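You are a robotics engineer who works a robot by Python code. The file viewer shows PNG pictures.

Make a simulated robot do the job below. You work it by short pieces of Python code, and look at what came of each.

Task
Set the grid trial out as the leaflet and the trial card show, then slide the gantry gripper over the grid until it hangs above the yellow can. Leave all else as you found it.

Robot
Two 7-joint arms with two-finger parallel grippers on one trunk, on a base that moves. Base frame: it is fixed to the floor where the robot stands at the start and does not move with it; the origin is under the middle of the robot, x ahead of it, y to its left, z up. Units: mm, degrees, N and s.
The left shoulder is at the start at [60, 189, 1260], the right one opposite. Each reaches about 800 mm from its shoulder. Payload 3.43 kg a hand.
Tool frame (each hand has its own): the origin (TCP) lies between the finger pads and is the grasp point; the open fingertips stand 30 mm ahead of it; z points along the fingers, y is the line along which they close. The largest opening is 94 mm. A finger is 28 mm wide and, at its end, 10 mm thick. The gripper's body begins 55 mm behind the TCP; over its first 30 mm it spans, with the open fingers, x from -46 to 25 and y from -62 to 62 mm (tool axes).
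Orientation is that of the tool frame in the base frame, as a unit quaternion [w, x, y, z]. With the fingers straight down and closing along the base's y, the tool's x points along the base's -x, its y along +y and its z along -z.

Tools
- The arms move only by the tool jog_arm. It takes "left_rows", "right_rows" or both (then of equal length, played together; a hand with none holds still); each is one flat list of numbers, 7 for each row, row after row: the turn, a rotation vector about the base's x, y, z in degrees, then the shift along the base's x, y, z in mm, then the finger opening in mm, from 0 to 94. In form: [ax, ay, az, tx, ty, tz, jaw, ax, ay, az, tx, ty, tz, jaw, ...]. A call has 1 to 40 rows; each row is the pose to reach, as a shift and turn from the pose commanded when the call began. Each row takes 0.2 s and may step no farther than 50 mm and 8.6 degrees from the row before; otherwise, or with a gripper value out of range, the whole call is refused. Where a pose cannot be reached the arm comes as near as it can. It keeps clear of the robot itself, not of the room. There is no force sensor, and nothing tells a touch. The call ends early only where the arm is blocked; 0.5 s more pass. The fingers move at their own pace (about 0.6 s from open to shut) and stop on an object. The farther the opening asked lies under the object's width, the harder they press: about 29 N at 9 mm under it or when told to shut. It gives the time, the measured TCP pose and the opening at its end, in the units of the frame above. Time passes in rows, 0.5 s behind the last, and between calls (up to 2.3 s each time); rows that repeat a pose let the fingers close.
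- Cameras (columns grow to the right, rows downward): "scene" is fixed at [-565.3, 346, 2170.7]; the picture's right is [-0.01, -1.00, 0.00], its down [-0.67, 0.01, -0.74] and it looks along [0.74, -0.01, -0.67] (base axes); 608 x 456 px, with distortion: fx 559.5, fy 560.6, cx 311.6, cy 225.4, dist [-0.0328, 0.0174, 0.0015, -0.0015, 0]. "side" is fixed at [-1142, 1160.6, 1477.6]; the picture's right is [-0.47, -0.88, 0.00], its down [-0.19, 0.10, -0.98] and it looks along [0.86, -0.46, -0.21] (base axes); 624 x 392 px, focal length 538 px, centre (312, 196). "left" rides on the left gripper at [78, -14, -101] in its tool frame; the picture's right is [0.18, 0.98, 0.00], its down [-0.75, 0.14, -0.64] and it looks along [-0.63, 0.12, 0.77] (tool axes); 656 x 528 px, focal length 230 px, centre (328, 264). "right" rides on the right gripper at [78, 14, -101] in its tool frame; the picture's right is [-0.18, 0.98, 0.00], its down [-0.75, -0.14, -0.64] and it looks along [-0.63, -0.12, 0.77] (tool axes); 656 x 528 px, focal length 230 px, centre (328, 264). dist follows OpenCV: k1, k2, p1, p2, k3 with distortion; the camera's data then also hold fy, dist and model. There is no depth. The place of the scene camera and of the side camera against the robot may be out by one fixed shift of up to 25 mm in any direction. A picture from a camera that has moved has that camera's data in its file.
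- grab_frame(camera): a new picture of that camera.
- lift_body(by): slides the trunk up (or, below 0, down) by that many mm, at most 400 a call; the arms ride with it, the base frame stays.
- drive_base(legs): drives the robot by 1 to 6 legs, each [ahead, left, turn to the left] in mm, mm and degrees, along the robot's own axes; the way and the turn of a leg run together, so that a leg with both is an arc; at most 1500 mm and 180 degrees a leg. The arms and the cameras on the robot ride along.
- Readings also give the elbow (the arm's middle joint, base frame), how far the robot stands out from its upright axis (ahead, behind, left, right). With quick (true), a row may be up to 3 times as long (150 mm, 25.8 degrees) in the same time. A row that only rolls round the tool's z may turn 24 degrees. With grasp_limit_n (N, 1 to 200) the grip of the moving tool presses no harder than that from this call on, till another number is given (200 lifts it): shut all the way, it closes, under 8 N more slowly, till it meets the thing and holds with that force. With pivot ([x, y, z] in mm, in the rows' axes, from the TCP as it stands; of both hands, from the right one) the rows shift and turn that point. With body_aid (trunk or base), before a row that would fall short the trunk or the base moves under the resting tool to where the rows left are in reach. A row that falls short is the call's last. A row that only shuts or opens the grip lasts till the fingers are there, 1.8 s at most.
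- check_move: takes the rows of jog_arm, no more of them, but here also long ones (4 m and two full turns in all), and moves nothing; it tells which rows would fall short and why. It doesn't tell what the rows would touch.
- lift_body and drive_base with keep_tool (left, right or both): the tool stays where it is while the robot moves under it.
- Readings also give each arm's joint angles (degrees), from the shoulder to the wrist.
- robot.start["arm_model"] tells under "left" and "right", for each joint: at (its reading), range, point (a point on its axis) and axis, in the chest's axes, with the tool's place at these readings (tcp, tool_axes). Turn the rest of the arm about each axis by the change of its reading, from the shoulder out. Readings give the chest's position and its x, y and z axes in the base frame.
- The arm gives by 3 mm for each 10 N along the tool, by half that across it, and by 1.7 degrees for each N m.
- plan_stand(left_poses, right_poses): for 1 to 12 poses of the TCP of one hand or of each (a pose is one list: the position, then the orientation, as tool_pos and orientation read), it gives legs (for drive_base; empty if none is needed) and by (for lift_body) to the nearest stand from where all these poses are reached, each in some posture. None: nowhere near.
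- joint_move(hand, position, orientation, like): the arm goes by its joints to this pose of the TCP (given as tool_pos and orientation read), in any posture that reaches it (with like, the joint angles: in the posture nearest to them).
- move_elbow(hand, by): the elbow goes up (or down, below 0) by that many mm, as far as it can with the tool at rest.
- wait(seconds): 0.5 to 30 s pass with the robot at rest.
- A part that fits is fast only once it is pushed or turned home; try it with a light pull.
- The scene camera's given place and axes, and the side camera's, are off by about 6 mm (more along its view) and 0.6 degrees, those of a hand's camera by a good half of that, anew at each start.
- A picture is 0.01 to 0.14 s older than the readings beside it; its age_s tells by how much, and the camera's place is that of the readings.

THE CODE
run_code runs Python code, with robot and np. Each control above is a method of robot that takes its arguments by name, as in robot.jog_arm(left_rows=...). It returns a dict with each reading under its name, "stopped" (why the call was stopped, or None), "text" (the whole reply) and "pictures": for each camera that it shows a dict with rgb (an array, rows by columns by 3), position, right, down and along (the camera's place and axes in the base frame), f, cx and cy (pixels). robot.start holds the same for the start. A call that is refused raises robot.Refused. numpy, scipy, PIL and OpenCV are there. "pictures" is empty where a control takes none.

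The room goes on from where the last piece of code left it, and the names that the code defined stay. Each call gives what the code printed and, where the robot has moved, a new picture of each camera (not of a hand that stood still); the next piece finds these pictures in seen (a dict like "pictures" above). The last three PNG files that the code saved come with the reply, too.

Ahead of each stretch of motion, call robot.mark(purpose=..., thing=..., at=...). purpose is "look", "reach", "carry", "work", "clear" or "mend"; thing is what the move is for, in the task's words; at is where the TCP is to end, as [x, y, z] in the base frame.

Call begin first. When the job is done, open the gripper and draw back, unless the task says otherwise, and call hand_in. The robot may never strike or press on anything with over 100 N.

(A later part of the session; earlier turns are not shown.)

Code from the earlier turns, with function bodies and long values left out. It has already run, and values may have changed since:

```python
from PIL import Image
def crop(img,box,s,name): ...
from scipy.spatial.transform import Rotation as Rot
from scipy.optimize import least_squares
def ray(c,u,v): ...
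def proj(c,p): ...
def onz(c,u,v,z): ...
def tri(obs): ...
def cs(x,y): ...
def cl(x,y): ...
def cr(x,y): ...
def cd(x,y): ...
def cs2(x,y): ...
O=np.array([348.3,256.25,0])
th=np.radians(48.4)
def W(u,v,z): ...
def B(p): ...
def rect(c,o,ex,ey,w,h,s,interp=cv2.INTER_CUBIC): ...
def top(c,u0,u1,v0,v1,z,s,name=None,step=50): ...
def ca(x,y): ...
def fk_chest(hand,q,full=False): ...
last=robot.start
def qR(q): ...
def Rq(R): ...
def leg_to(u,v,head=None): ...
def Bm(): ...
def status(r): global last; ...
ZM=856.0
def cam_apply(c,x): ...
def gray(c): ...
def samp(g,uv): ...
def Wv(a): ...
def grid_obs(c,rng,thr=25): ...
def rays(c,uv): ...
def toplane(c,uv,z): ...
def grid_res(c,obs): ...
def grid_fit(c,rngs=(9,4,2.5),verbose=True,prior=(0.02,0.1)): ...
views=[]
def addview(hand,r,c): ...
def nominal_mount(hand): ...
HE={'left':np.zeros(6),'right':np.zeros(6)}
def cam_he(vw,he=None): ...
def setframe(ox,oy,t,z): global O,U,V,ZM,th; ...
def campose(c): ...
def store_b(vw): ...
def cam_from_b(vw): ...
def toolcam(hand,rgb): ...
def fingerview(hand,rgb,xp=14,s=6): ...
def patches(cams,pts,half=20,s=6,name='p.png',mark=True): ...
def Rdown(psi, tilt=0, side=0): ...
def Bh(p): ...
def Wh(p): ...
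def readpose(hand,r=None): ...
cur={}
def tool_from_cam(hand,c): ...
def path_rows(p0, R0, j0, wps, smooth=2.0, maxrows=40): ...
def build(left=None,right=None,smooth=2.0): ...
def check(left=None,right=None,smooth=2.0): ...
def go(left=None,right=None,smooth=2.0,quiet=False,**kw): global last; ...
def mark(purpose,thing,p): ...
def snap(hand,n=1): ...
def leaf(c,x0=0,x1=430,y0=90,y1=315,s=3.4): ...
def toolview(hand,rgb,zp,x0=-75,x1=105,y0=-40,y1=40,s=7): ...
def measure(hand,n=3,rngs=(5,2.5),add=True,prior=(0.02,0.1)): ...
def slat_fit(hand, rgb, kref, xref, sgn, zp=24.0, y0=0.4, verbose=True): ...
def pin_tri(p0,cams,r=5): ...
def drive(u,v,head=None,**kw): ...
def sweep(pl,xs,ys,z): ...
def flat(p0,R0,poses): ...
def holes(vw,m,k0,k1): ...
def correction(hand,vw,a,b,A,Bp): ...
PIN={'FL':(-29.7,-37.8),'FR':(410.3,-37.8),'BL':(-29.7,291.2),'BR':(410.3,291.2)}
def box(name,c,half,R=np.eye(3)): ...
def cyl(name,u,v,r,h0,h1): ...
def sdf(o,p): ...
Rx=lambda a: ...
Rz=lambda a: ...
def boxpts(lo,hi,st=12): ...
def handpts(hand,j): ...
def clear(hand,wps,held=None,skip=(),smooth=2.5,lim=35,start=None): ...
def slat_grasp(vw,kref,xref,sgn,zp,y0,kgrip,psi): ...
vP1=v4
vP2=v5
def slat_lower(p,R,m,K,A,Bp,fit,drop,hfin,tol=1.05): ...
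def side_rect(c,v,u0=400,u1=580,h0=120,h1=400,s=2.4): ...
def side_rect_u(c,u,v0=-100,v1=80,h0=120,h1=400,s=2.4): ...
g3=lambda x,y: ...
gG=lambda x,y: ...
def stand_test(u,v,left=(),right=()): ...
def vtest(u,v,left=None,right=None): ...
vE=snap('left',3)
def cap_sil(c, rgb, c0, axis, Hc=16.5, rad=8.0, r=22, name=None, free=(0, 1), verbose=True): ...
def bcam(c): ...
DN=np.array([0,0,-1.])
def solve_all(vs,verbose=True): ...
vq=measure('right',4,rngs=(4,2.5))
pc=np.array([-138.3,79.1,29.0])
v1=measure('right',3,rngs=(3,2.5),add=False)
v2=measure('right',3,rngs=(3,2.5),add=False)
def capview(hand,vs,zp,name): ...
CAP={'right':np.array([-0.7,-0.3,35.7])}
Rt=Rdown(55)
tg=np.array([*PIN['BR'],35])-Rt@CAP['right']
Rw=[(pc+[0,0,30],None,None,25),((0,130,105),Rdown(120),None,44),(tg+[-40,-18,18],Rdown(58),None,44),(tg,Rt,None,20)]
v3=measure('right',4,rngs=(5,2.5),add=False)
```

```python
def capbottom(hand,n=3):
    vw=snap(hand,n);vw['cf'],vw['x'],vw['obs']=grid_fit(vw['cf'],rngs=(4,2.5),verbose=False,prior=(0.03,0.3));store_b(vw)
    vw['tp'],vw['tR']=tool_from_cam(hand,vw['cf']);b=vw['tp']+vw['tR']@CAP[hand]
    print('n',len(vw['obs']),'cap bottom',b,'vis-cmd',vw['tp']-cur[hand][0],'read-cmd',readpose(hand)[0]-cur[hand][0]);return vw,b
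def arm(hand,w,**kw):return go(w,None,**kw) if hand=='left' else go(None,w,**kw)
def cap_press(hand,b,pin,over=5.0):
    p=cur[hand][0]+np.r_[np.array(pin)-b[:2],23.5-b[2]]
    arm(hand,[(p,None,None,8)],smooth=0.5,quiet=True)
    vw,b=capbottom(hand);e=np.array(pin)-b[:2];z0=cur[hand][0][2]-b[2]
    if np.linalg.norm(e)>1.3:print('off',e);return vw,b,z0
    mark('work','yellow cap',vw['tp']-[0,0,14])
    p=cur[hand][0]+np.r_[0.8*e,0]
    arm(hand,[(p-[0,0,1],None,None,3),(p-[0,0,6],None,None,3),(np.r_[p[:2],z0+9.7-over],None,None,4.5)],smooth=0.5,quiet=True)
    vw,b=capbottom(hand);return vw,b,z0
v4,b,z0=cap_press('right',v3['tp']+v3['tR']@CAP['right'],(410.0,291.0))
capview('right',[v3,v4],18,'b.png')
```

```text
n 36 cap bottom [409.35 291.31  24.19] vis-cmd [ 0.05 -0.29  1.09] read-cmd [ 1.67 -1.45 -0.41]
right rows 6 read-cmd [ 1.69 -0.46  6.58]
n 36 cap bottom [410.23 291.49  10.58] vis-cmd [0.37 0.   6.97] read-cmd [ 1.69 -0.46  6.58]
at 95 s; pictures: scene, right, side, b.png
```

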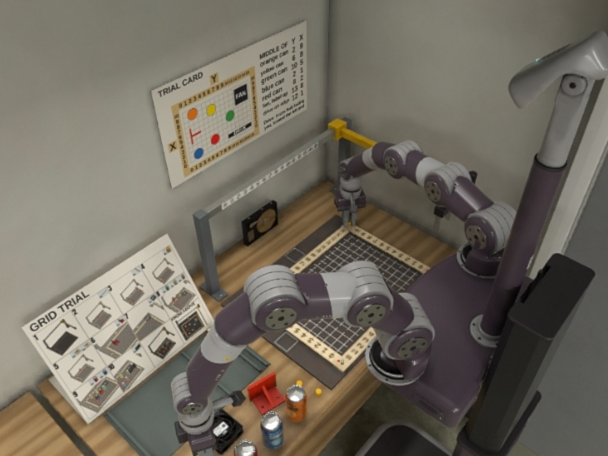

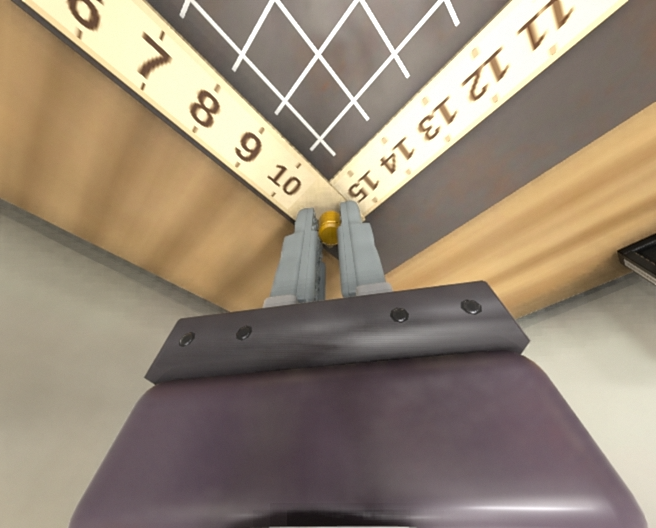

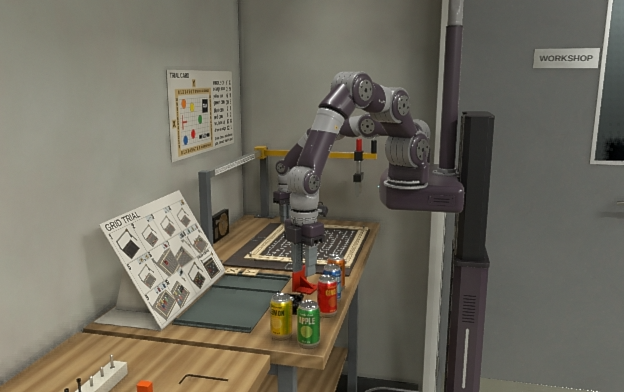

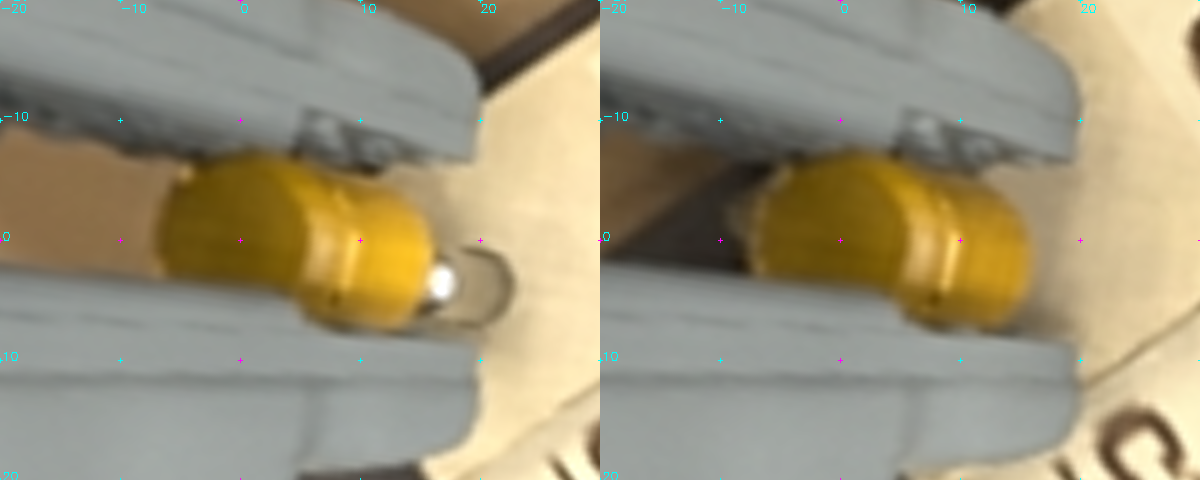

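```python
p=cur['right'][0]
arm('right',[(p-[0,0,4],None,None,3)],smooth=0.5,quiet=True)
v5,b5=capbottom('right')
pn=np.r_[p[:2],z0+b5[2]]
arm('right',[(pn+[0,0,2.0],None,None,5)],smooth=0.5,quiet=True)
v6,b6=capbottom('right')
capview('right',[v5,v6],18,'b.png')
```

```text
right rows 2 read-cmd [ 1.32 -0.65  7.88]
n 32 cap bottom [410.41 291.56   8.8 ] vis-cmd [0.43 0.05 9.18] read-cmd [ 1.32 -0.65  7.88]
n 30 cap bottom [410.45 291.67   8.14] vis-cmd [ 0.56  0.22 -1.58] read-cmd [ 1.33 -0.51 -2.32]
at 96 s; pictures: scene, side, b.png
```

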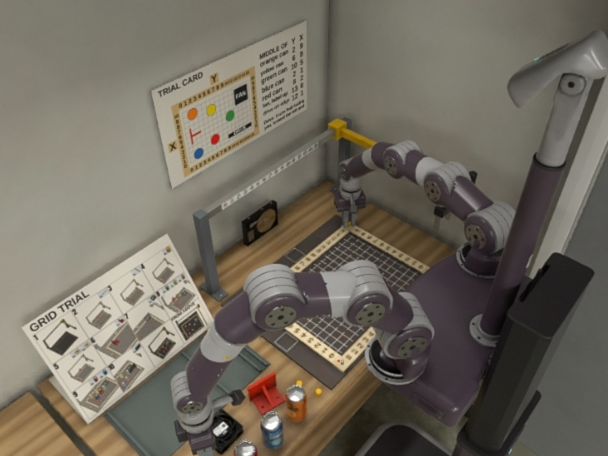

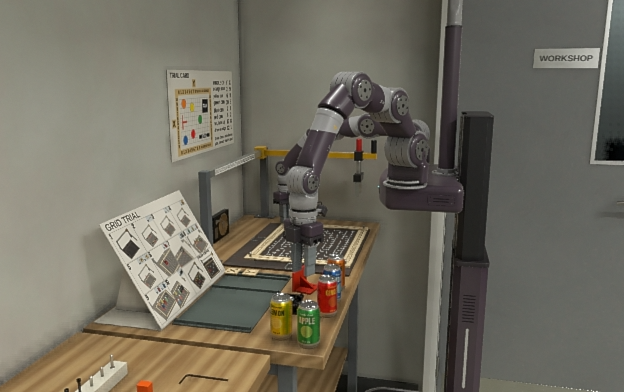

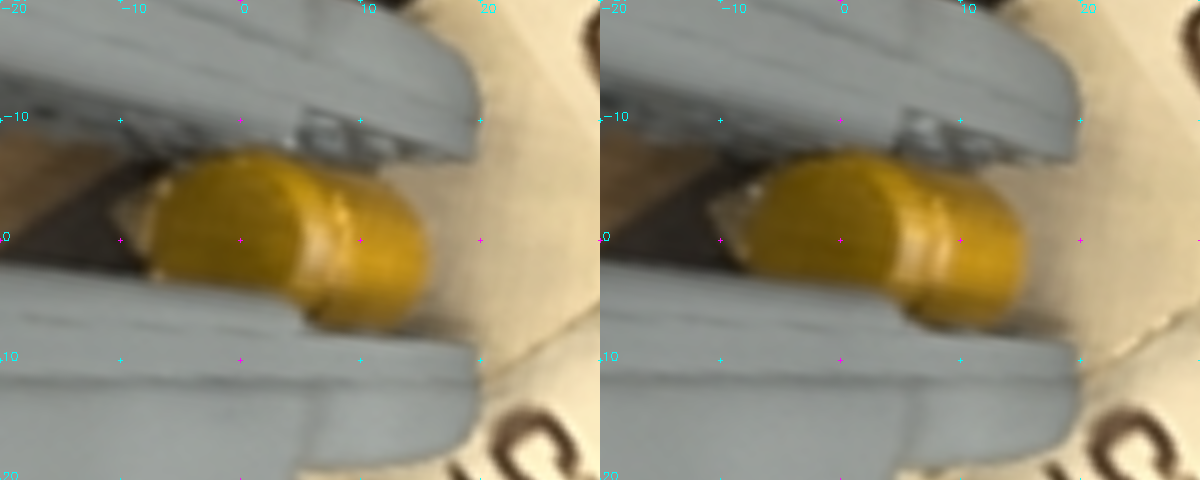

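```python
p=cur['right'][0]
mark('clear','yellow cap',p+[0,0,30])
arm('right',[(p-[0,0,2],None,30,10)],smooth=0.5,quiet=True)
c2=np.array([-149.2,8.7,29.0])
Rw=[(p+[0,0,25],None,None,25),((300,235,110),Rdown(53),None,44),((-105,35,115),Rdown(45),None,44),(c2+[0,0,42],Rdown(45),30,25)]
clear('right',Rw+[(c2,None,None)]);check(None,Rw+[(c2,None,None)])
mark('reach','second yellow cap',c2)
go(None,Rw,smooth=2.5)
vq=snap('right',4);pt=tool_from_cam('right',vq['cf'])[0];print(pt)
z1=cap_sil(bcam(vq['cf']),vq['c']['rgb'],np.array([-149.2,8.7,11.6]),DN,Hc=17.7,free=(0,1),name='a.png')
sc=snap('scene',4)
patches([vq['cf'],sc],[(-149.2,8.7,11.6),(*PIN['BR'],27.4)],name='b.png',half=15,s=12)
```

```text
rows 21 clearances {('hand', 'pinBR'): (10.9, 1), ('hand', 'bracket'): (9.8, 20), ('hand', 'orange'): (18.0, 21), ('hand', 'blue'): (31.7, 21)}
20 every row is in reach
stopped None t 101.4 robot [  90.51 -285.91] 48.5 chest z 1263.4
left [-458.62   -4.91 1017.8 ] psi 150.24 z [  -0.2    0.2 -100. ] w 32.7 [57.8, 35.7, 26.4, 86.3, -0.1, 31.3, 2.4]
right [-149.31    7.58  927.5 ] psi 45.27 z [  -0.4   -0.1 -100. ] w 30.1 [-60.9, 62.0, 16.4, 67.2, 0.3, 34.1, 105.5]
right rows 20 read-cmd [-0.11 -1.12  0.1 ]
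[-149.02    8.03   71.03]
cap fit [-151.38    7.39   11.6    17.7 ] grow px -0.42 rms 0.20
at 101 s; pictures: scene, right, side, a.png, b.png
```

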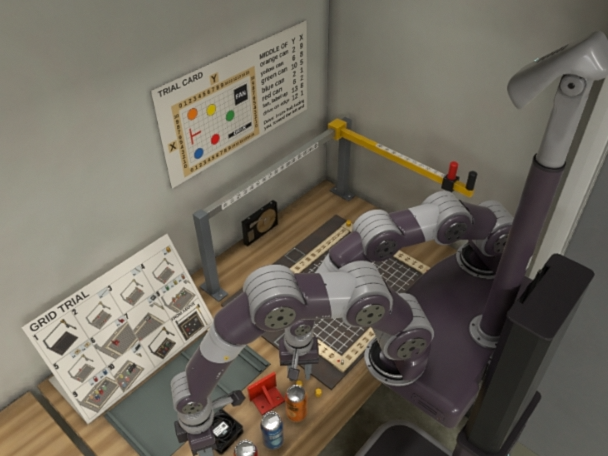

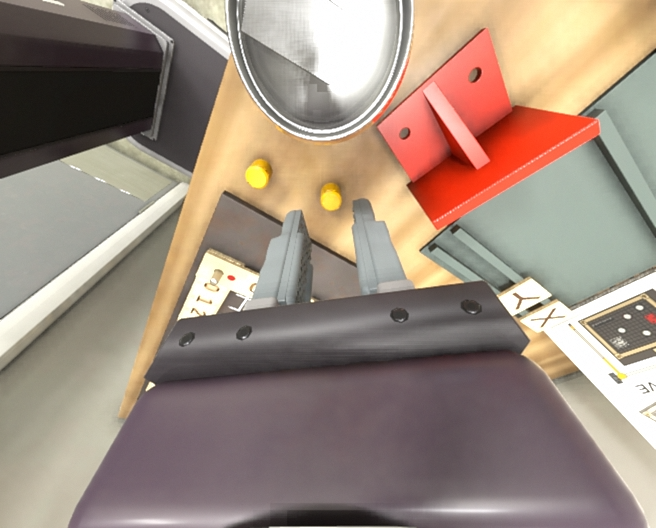

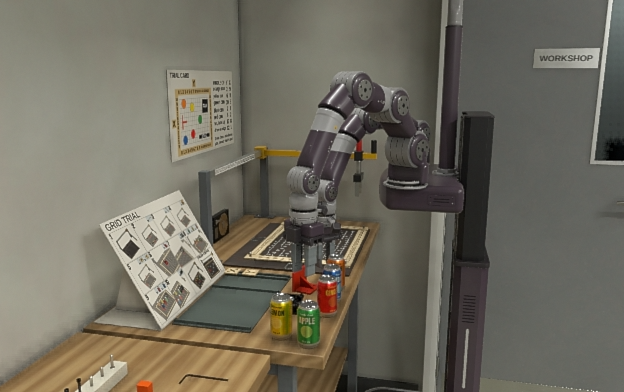

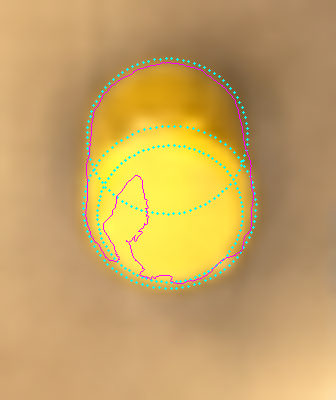

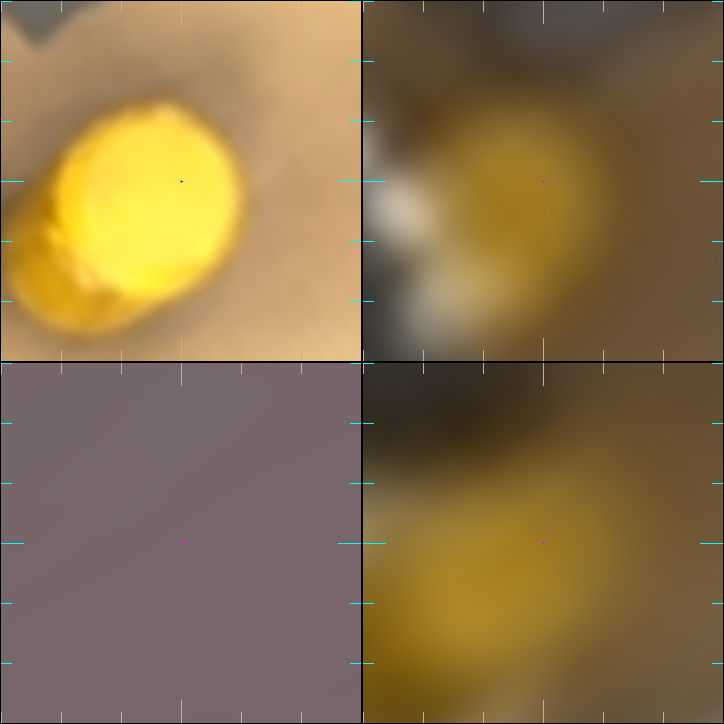

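```python
vO=vq
patches([vq['cf'],views[2]['cf'],vE['cf']],[(-217,-40,103),(-389,-50,103)],name='a.png',half=35,s=6)
print(Bh(vq['cf']['position']),Bh(vE['cf']['position']),Bh(views[2]['cf']['position']))
```

```text
[-210.4   -37.19  171.39] [-383.18  -32.79  263.27] [-69.71  -9.45 451.88]
at 101 s; pictures: a.png
```

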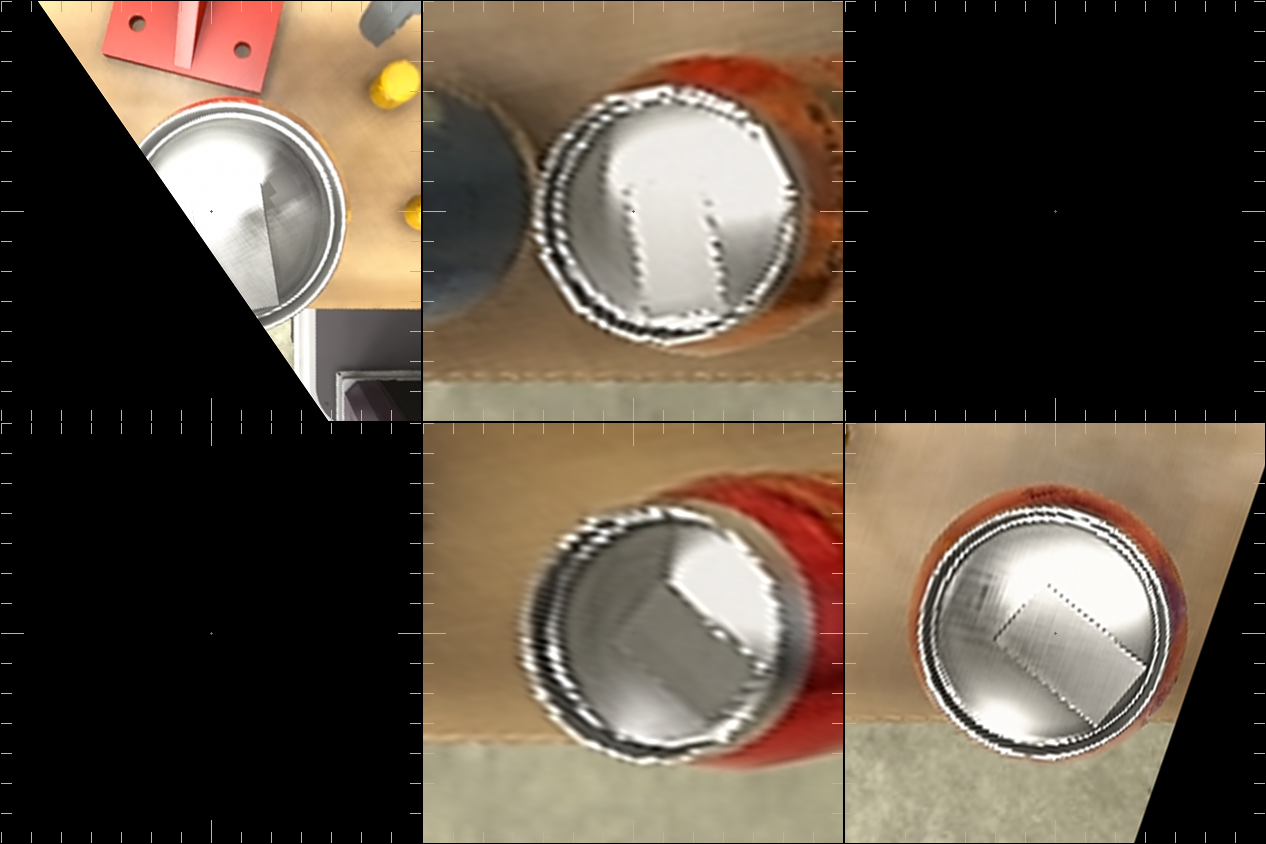

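```python
pc=cur['right'][0]+np.r_[z1[:2]-pt[:2],-42]
go(None,[(pc+[0,0,20],None,30,20),(pc,None,30,12)],smooth=1.5,quiet=True)
v1=snap('right',3)
go(None,[(None,None,4)],smooth=0.5)
v2b=snap('right',3)
capview('right',[v2,v2b],18,'a.png')
tc=toolcam('right',None)
zz=cap_sil(tc,v1['c']['rgb'],np.array([0,0,17.6]),np.array([0,0,1.]),Hc=17.7,free=(0,1),name='b.png')
print(tool_from_cam('right',v1['cf'])[0],tool_from_cam('right',v2b['cf'])[0])
Rt=Rdown(35);tg=np.array([*PIN['FR'],35])-Rt@CAP['right']
Rw=[(pc+[0,0,30],None,None,25),((-60,15,95),Rdown(44),None,44),(tg+[-70,5,16],Rdown(36),None,44),(tg,Rt,None,22)]
clear('right',Rw+[(tg-[0,0,26],None,None)]);check(None,Rw+[(tg-[0,0,35],None,None)])
```

```text
stopped None t 103.7 robot [  90.51 -285.91] 48.5 chest z 1263.4
left [-458.68   -4.84 1017.7 ] psi 150.24 z [  -0.2    0.2 -100. ] w 32.7 [57.8, 35.7, 26.4, 86.3, -0.1, 31.3, 2.4]
right [-150.47    7.23  887.7 ] psi 45.27 z [  -0.3   -0.3 -100. ] w 15.0 [-61.0, 69.2, 16.0, 61.8, 0.5, 32.9, 105.4]
right rows 2 read-cmd [ 1.09 -0.83  2.3 ]
cap fit [-1.18 -0.16 17.6  17.7 ] grow px -1.22 rms 0.74
[-150.92    8.39   30.18] [-151.52    6.92   30.07]
rows 19 clearances {('hand', 'orange'): (23.1, 1), ('hand', 'blue'): (33.1, 1), ('hand', 'bracket'): (18.7, 1), ('hand', 'ggrip'): (18.0, 19), ('hand', 'pinFR'): (-1.5, 19), ('hand', 'gfing'): (14.4, 19)}
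19 every row is in reach
at 104 s; pictures: scene, right, side, a.png, b.png
```

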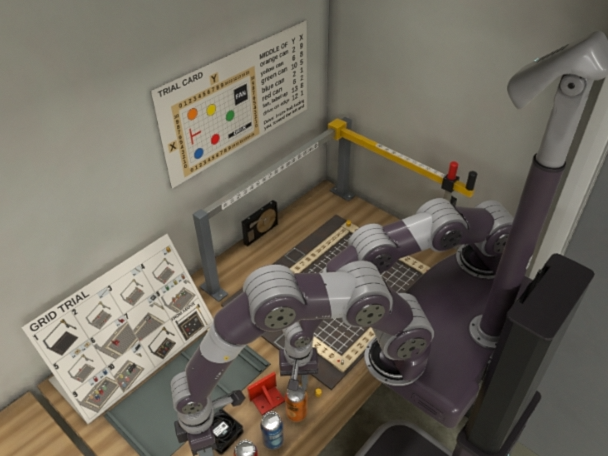

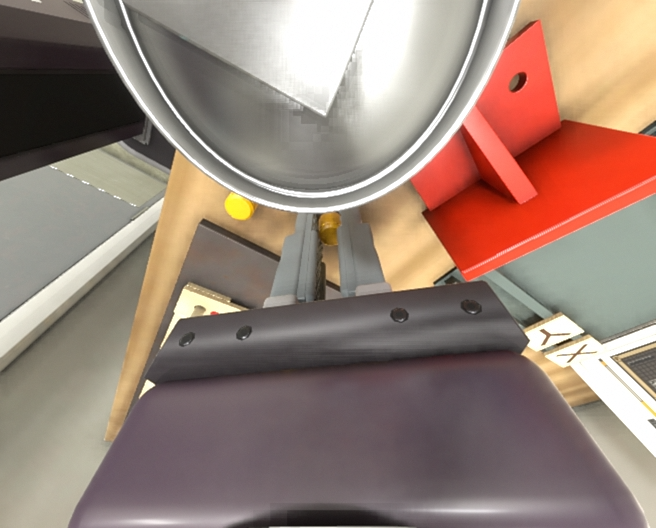

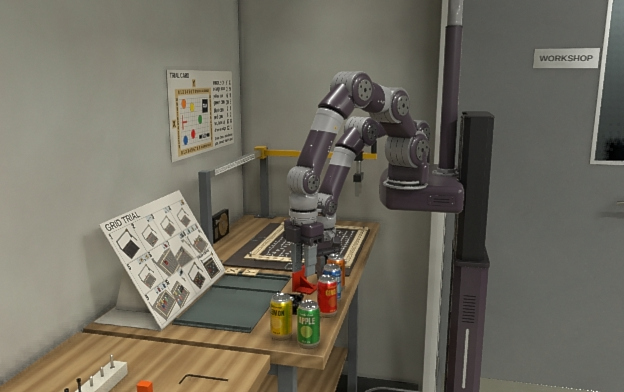

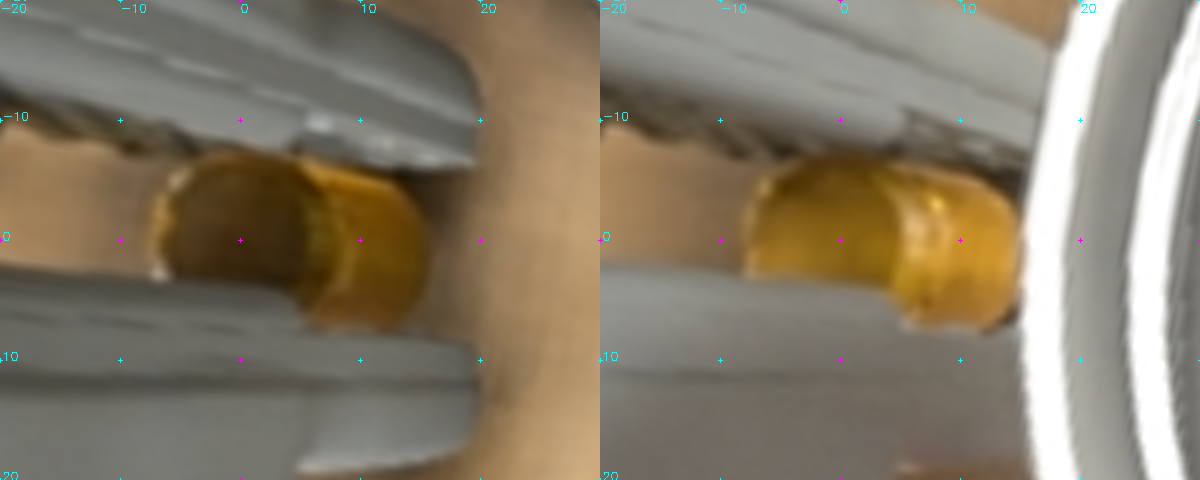

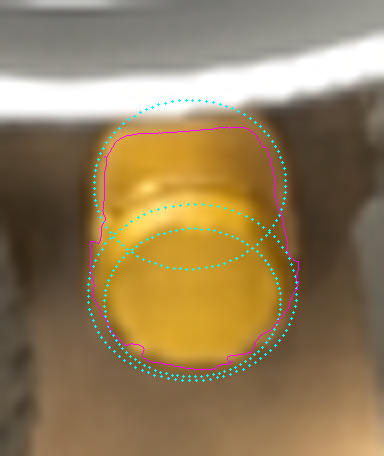

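```python
CAP['right']=np.array([-1.6,-0.2,36.1])
tg=np.array([*PIN['FR'],36])-Rt@CAP['right']
Rw=[(pc+[0,0,30],None,None,25),((-60,15,95),Rdown(44),None,44),(tg+[-70,5,16],Rdown(36),None,44),(tg,Rt,None,20)]
mark('carry','second yellow cap',tg-[0,0,26])
go(None,Rw,smooth=2.5)
v3,b=capbottom('right',4)
patches([v3['cf']],[(*PIN['FR'],20.5),(*PIN['FR'],9.7)],name='a.png',half=15,s=14)
capview('right',[v2,v3],18,'b.png')
```

```text
stopped None t 108.3 robot [  90.51 -285.91] 48.5 chest z 1263.7
left [-458.05   -4.95 1018.  ] psi 150.24 z [  -0.2    0.2 -100. ] w 32.7 [57.9, 36.0, 26.3, 85.9, 0.0, 31.5, 2.2]
right [409.4  -38.25 929.1 ] psi 35.29 z [  -0.2   -0.4 -100. ] w 15.0 [35.5, 26.5, 51.1, 110.4, -0.4, -7.8, 19.9]
right rows 19 read-cmd [0.53 0.31 0.6 ]
n 251 cap bottom [410.47 -38.27  36.61] vis-cmd [ 0.23 -0.35  0.62] read-cmd [0.53 0.31 0.6 ]
at 108 s; pictures: scene, right, side, a.png, b.png
```

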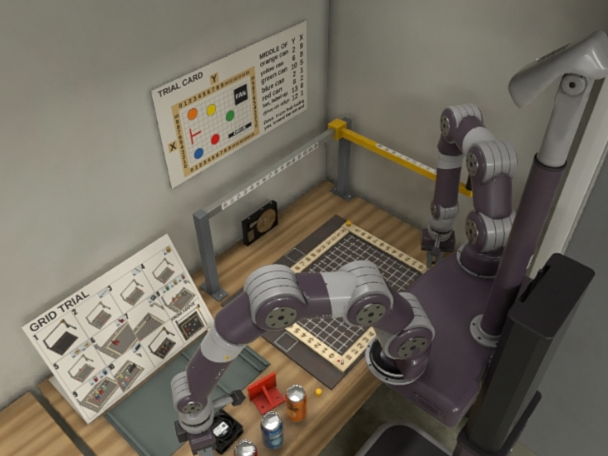

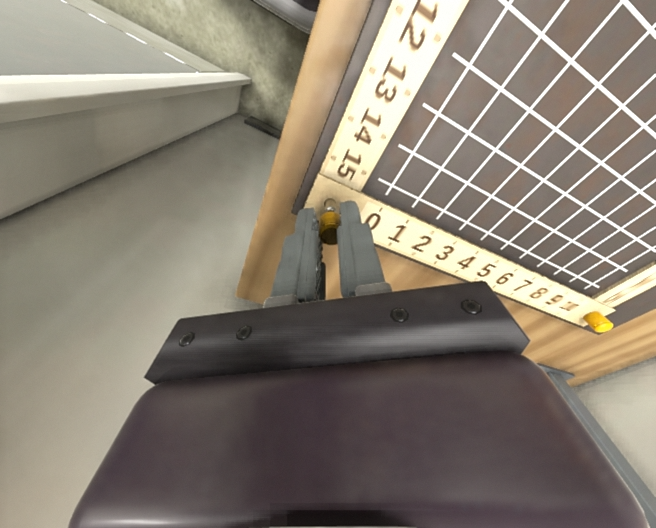

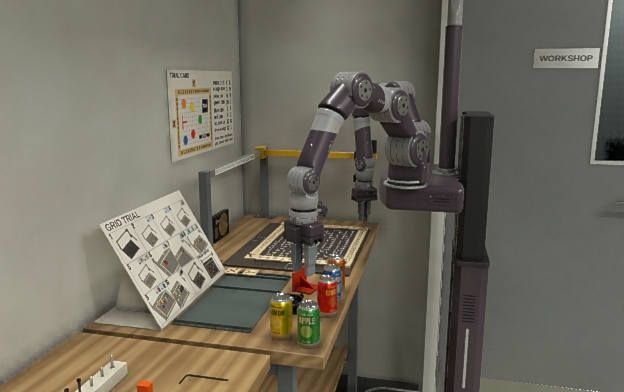

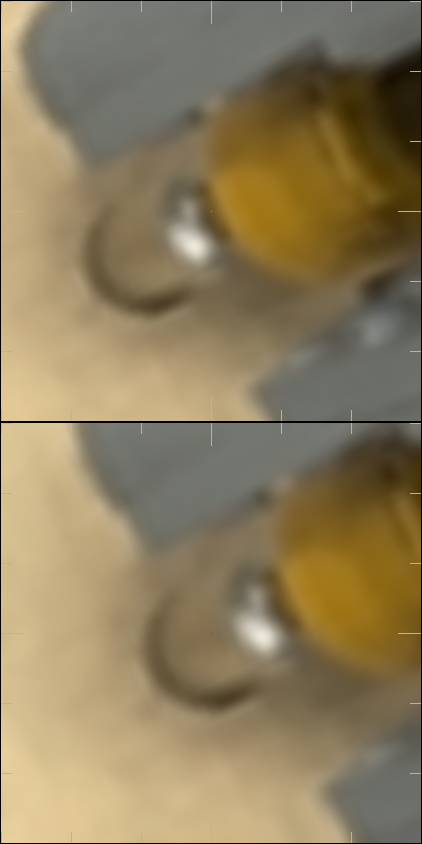

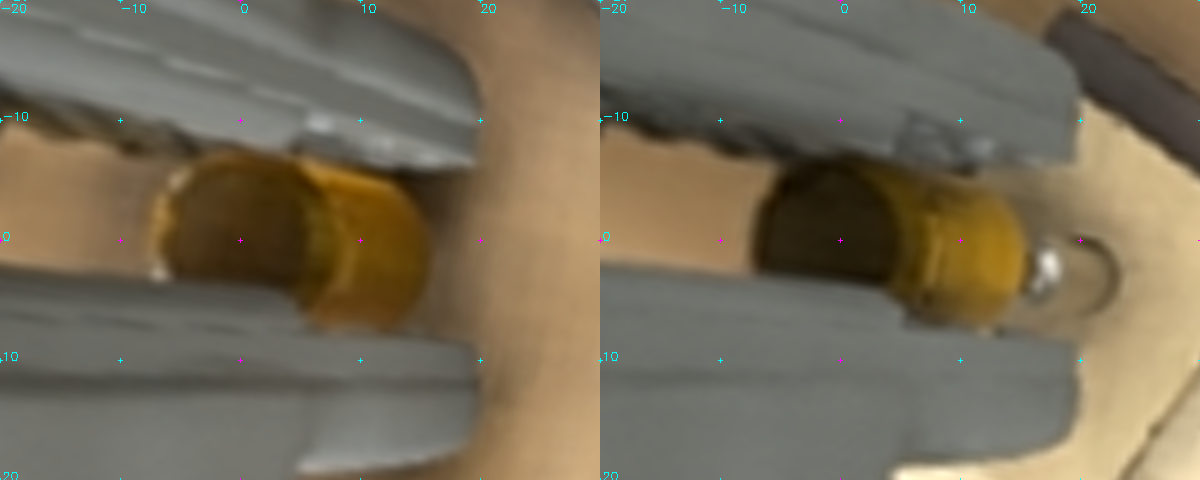

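```python
def cap_press(hand,b,pin,thing,over=8.0):
    e=np.array(pin)-b[:2];z0=cur[hand][0][2]-b[2];pre=[]
    if np.linalg.norm(e)>0.7:
        arm(hand,[(cur[hand][0]+np.r_[e,23.5-b[2]],None,None,8)],smooth=0.5,quiet=True)
        vw,b=capbottom(hand);e=np.array(pin)-b[:2];z0=cur[hand][0][2]-b[2]
        if np.linalg.norm(e)>1.3:print('off',e);return vw,b,z0
    p=cur[hand][0][:2]+0.8*e
    mark('work',thing,(*p,45.5))
    arm(hand,[(np.r_[p,z0+22.5],None,None,8),(np.r_[p,z0+17],None,None,3),(np.r_[p,z0+9.7-over],None,None,4)],smooth=0.5,quiet=True)
    vw,b=capbottom(hand)
    if b[2]<11:
        arm(hand,[(np.r_[p,z0+b[2]+2.0],None,None,5)],smooth=0.5,quiet=True)
        vw2,b2=capbottom(hand);print('pull: rose %.2f'%(b2[2]-b[2]));capview(hand,[vw,vw2],18,'b.png')
    else:capview(hand,[vw],18,'b.png')
    return vw,b,z0
v4,b,z0=cap_press('right',b,(410.2,-38.1),'second yellow cap')
```

```text
right rows 8 read-cmd [ 1.13 -1.76  5.91]
n 204 cap bottom [409.94 -38.52   7.85] vis-cmd [-0.26 -0.87  6.76] read-cmd [ 1.13 -1.76  5.91]
n 204 cap bottom [409.97 -38.45   9.33] vis-cmd [-0.03 -0.64  0.09] read-cmd [ 0.84 -0.68  0.06]
pull: rose 1.47
at 111 s; pictures: scene, right, side, b.png
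```

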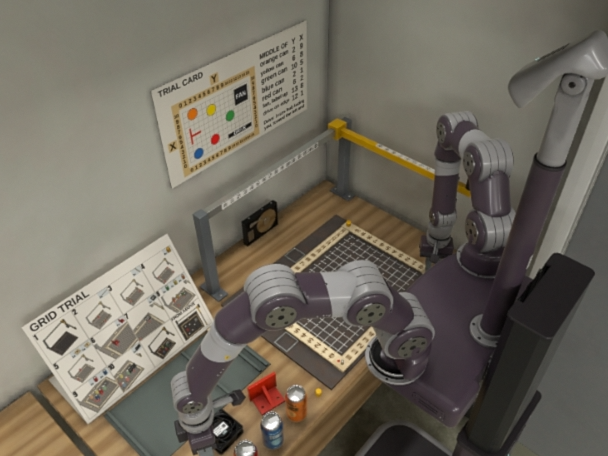

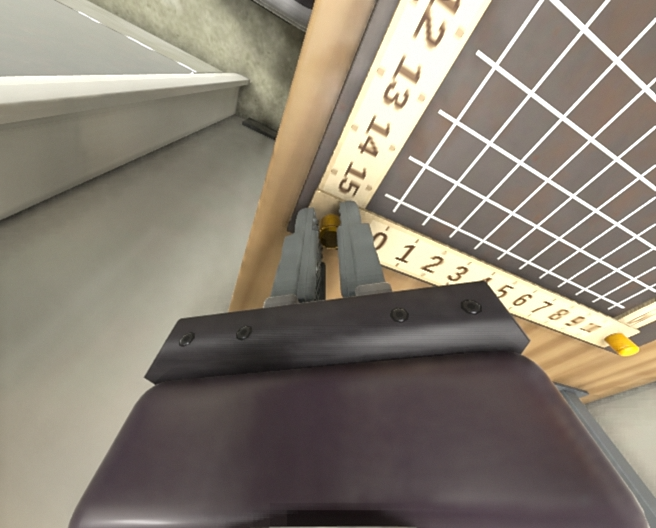

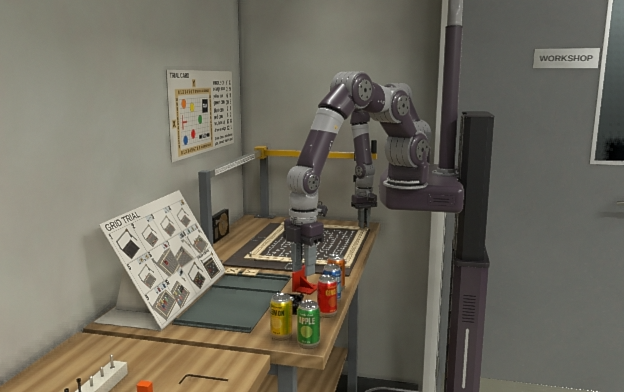

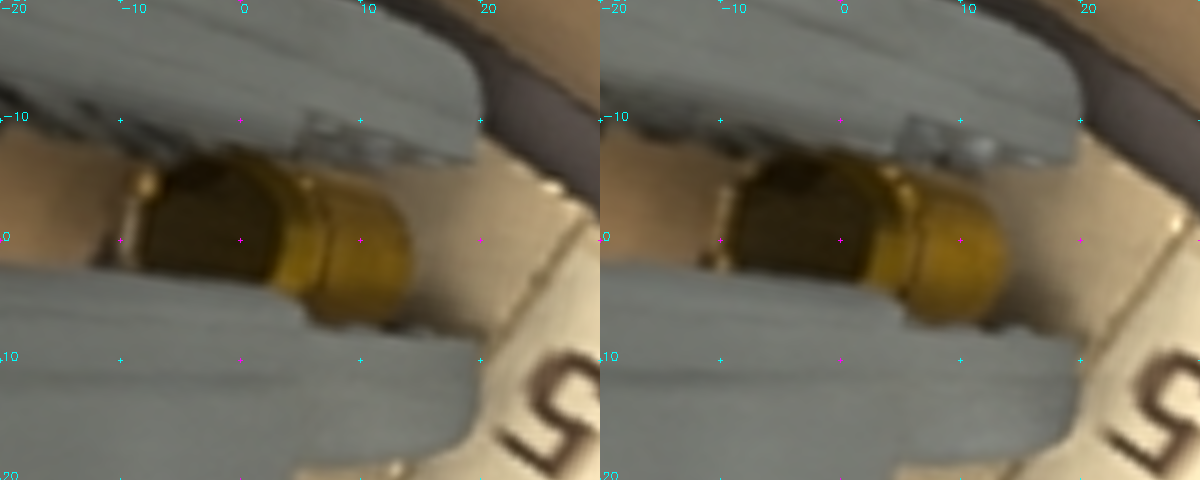

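```python
mark('mend','second yellow cap',cur['right'][0]+[0,0,12])
arm('right',[(cur['right'][0]+[0,0,2.5],None,None,3)],smooth=0.5,quiet=True)
v5,b5=capbottom('right')
capview('right',[v4,v5],18,'b.png')
```

```text
n 210 cap bottom [409.59 -38.78  12.54] vis-cmd [-0.43 -1.01  0.8 ] read-cmd [ 0.92 -1.68  0.36]
at 112 s; pictures: scene, side, b.png
```

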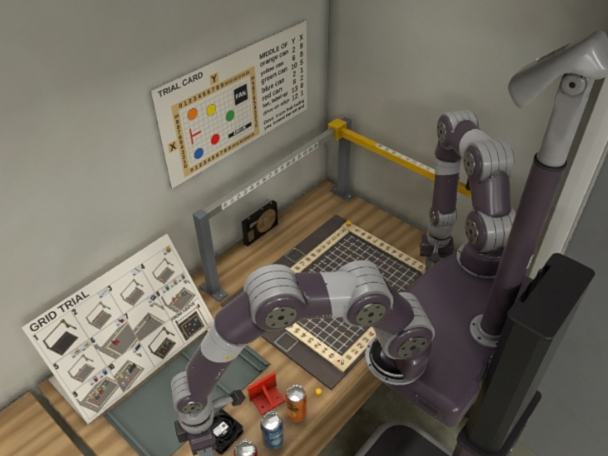

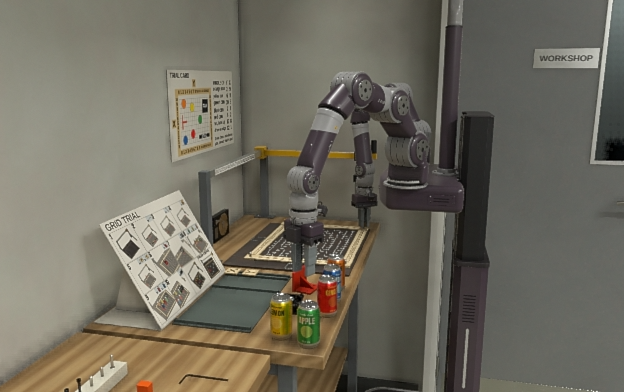

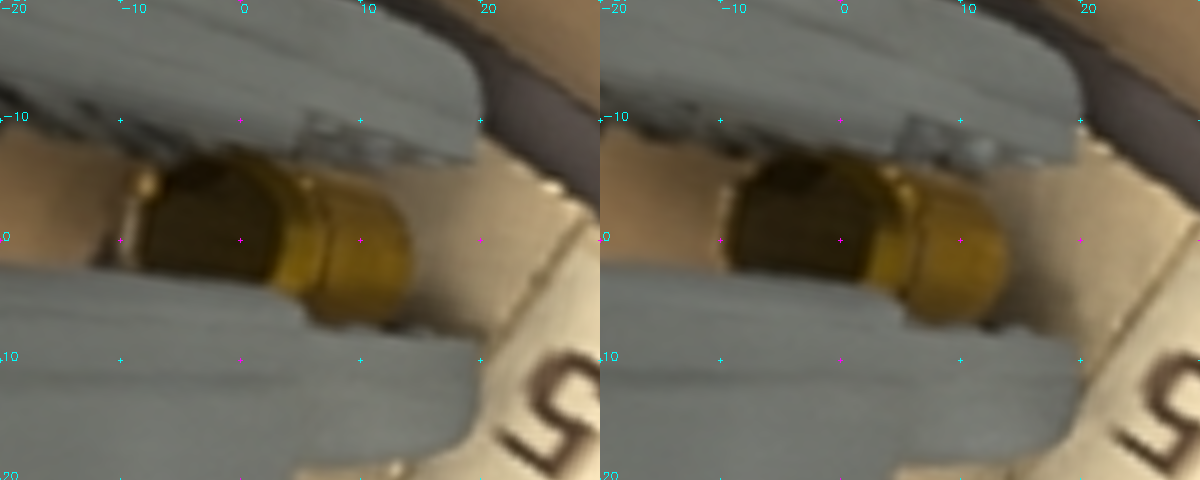

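```python
CAP['right']=np.array([-1.8,-0.2,32.4])
b=v5['tp']+v5['tR']@CAP['right'];print(b)
z0=cur['right'][0][2]-b[2];p=cur['right'][0][:2]+0.7*(np.array([410.2,-38.2])-b[:2])
arm('right',[(np.r_[p,z0+27],None,None,6)],smooth=0.5,quiet=True)
v5,b=capbottom('right');z0=cur['right'][0][2]-b[2];p=cur['right'][0][:2]+0.7*(np.array([410.2,-38.2])-b[:2])
arm('right',[(np.r_[p,z0+18],None,None,4),(np.r_[p,z0+9.7-9],None,None,8)],smooth=0.5,quiet=True)
v6,b6=capbottom('right')
arm('right',[(np.r_[p,z0+b6[2]+2.0],None,None,5)],smooth=0.5,quiet=True)
v7,b7=capbottom('right')
Image.fromarray(np.hstack([toolview('right',v['c']['rgb'],18,-15,25,-15,15,12) for v in (v5,v6,v7)])).save('b.png')
```

```text
[409.76 -38.65  16.24]
n 228 cap bottom [410.2  -38.33  26.41] vis-cmd [-0.29 -1.01  0.21] read-cmd [ 0.58 -1.36  1.2 ]
right rows 5 read-cmd [ 0.79 -1.53  6.41]
n 193 cap bottom [410.02 -38.46   7.4 ] vis-cmd [-0.6  -1.32  6.9 ] read-cmd [ 0.79 -1.53  6.41]
n 196 cap bottom [410.17 -38.36   9.66] vis-cmd [-0.32 -1.11  0.48] read-cmd [ 2.07 -2.53  0.31]
at 116 s; pictures: scene, right, side, b.png
```

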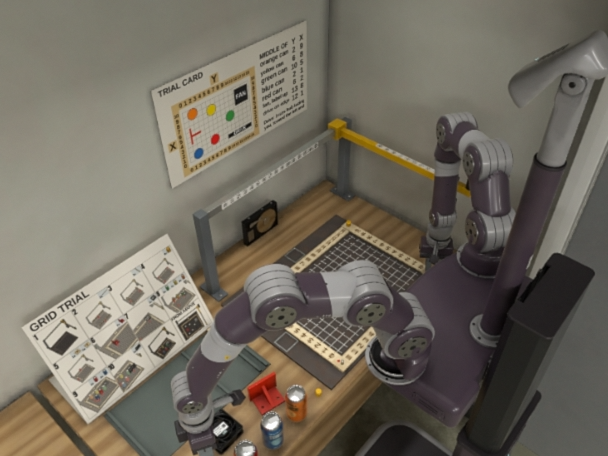

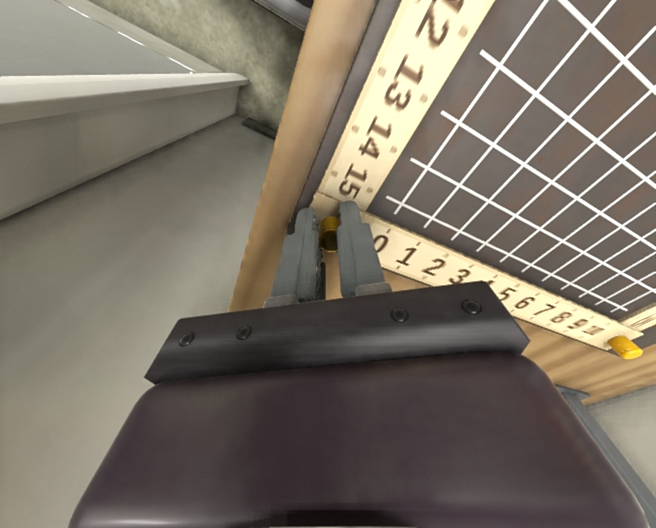

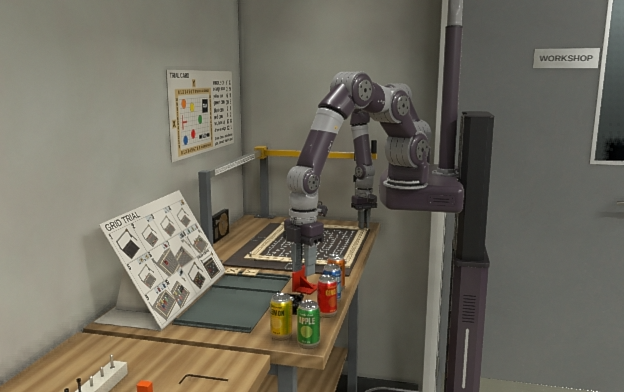

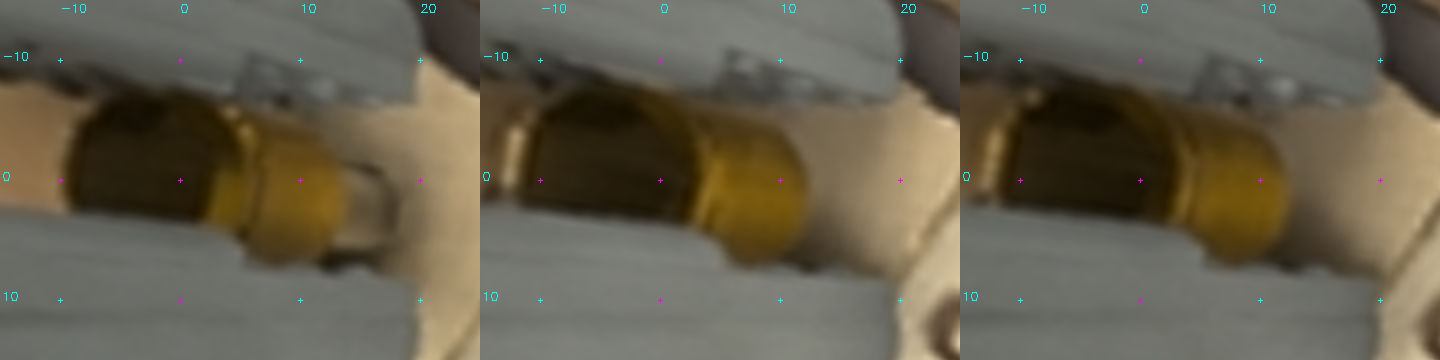

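```python
CAP['right']=np.array([-1.8,-0.2,29.3])
b=v7['tp']+v7['tR']@CAP['right'];zt=cur['right'][0][2]-v7['tp'][2];p=cur['right'][0][:2].copy();print(b,zt)
mark('mend','second yellow cap',(*p,57))
arm('right',[(np.r_[p,zt+29.3+27],None,None,7)],smooth=0.5,quiet=True)
v5,b=capbottom('right');p=p+0.7*(np.array([410.2,-38.2])-b[:2])
arm('right',[(np.r_[p,zt+29.3+18],None,None,5),(np.r_[p,zt+40.5],None,None,5)],smooth=0.5,quiet=True)
arm('right',[(None,None,26)],smooth=0.5,quiet=True)
arm('right',[(np.r_[p,zt+62],None,26,12),(np.r_[p,zt+62],None,0,12)],smooth=0.5,quiet=True)
v6,b6=capbottom('right');print(v6['tp'],last['right_width'])
capview('right',[v6],34,'a.png')
```

```text
[410.18 -38.35  12.76] -0.47541381599042154
n 223 cap bottom [410.4  -38.25  26.7 ] vis-cmd [-0.12 -1.04  0.18] read-cmd [ 1.61 -2.01 -0.12]
n 238 cap bottom [409.81 -37.66  32.97] vis-cmd [-0.47 -0.56  0.75] read-cmd [ 0.73 -1.2   1.58]
[408.36 -38.54  62.28] 0.0
at 120 s; pictures: scene, right, side, a.png
```

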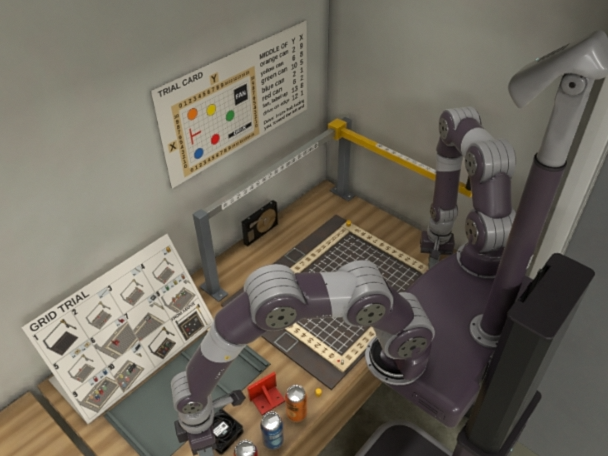

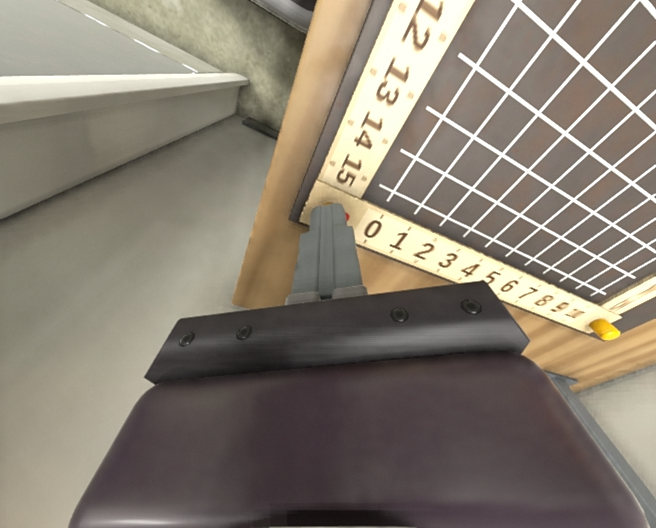

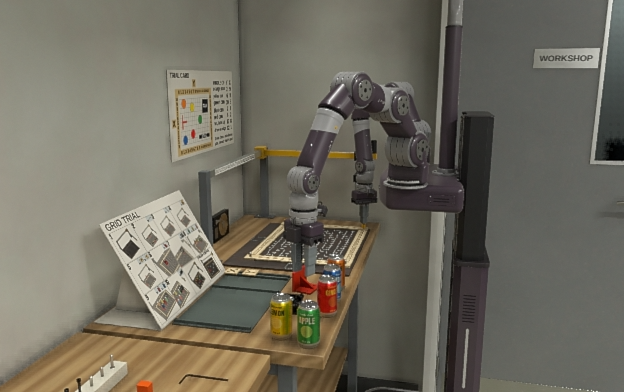

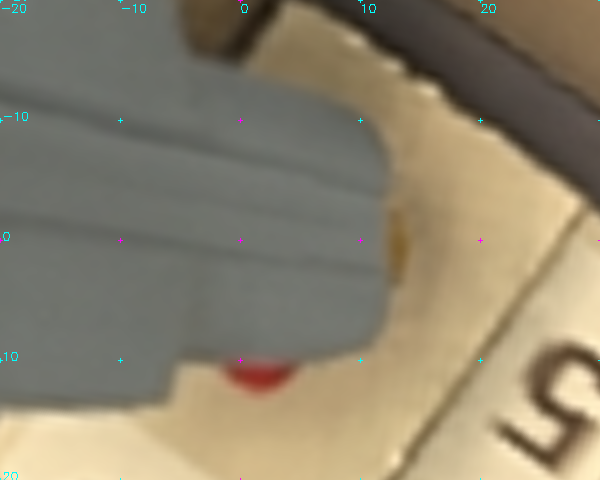

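```python
zt=cur['right'][0][2]-v6['tp'][2];p=cur['right'][0][:2]+[1.2,0.3]
mark('work','second yellow cap',(410,-38,57.5))
for d in (5.5,13):
    arm('right',[(np.r_[p,zt+58-d],None,0,4)],smooth=0.5,quiet=True)
    vv,bb=capbottom('right');print('tips',vv['tp'][2]-30)
```

```text
right rows 3 read-cmd [0.49 0.29 5.85]
n 228 cap bottom [410.6  -37.48  28.59] vis-cmd [-0.89 -0.73  6.14] read-cmd [0.49 0.29 5.85]
tips 27.89223947774974
right rows 3 read-cmd [ 0.41  0.08 13.15]
n 229 cap bottom [410.71 -37.63  28.34] vis-cmd [-0.88 -1.04 13.39] read-cmd [ 0.41  0.08 13.15]
tips 27.63649305757872
at 122 s; pictures: scene, right, side
```

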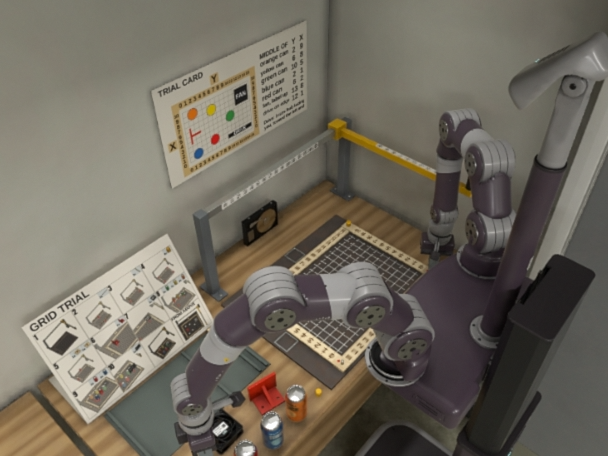

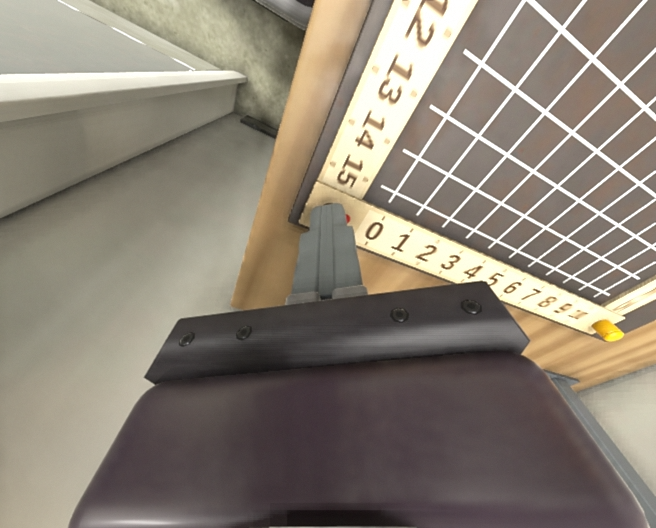

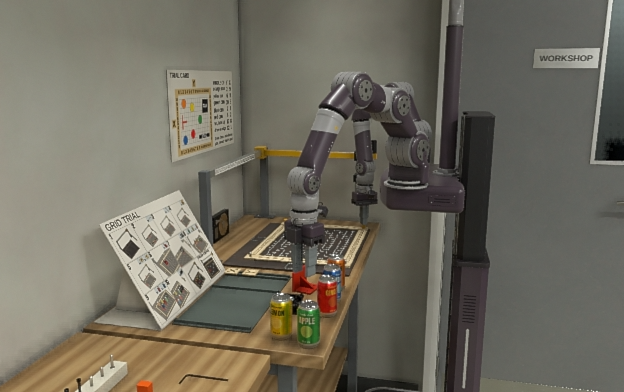

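```python
pp=p+[0.2,0.0]
arm('right',[(np.r_[pp,zt+61],None,0,8),(np.r_[pp,zt+62],None,26,8),(np.r_[pp,zt+45],None,26,8)],smooth=0.5,quiet=True)
arm('right',[(None,None,4)],smooth=0.5,quiet=True)
va,ba=capbottom('right')
arm('right',[(cur['right'][0]+[0,0,2.5],None,None,3)],smooth=0.5,quiet=True)
vb,bb=capbottom('right');print('rose',bb[2]-ba[2],last['right_width'])
capview('right',[va,vb],18,'b.png')
```

```text
n 202 cap bottom [411.16 -37.65  15.84] vis-cmd [-0.41 -0.74  0.91] read-cmd [ 1.27 -1.12  0.55]
n 207 cap bottom [411.42 -37.44  18.42] vis-cmd [-0.11 -0.53  0.99] read-cmd [ 1.92 -0.8   1.65]
rose 2.5754488727515508 14.8
at 125 s; pictures: scene, right, side, b.png
```

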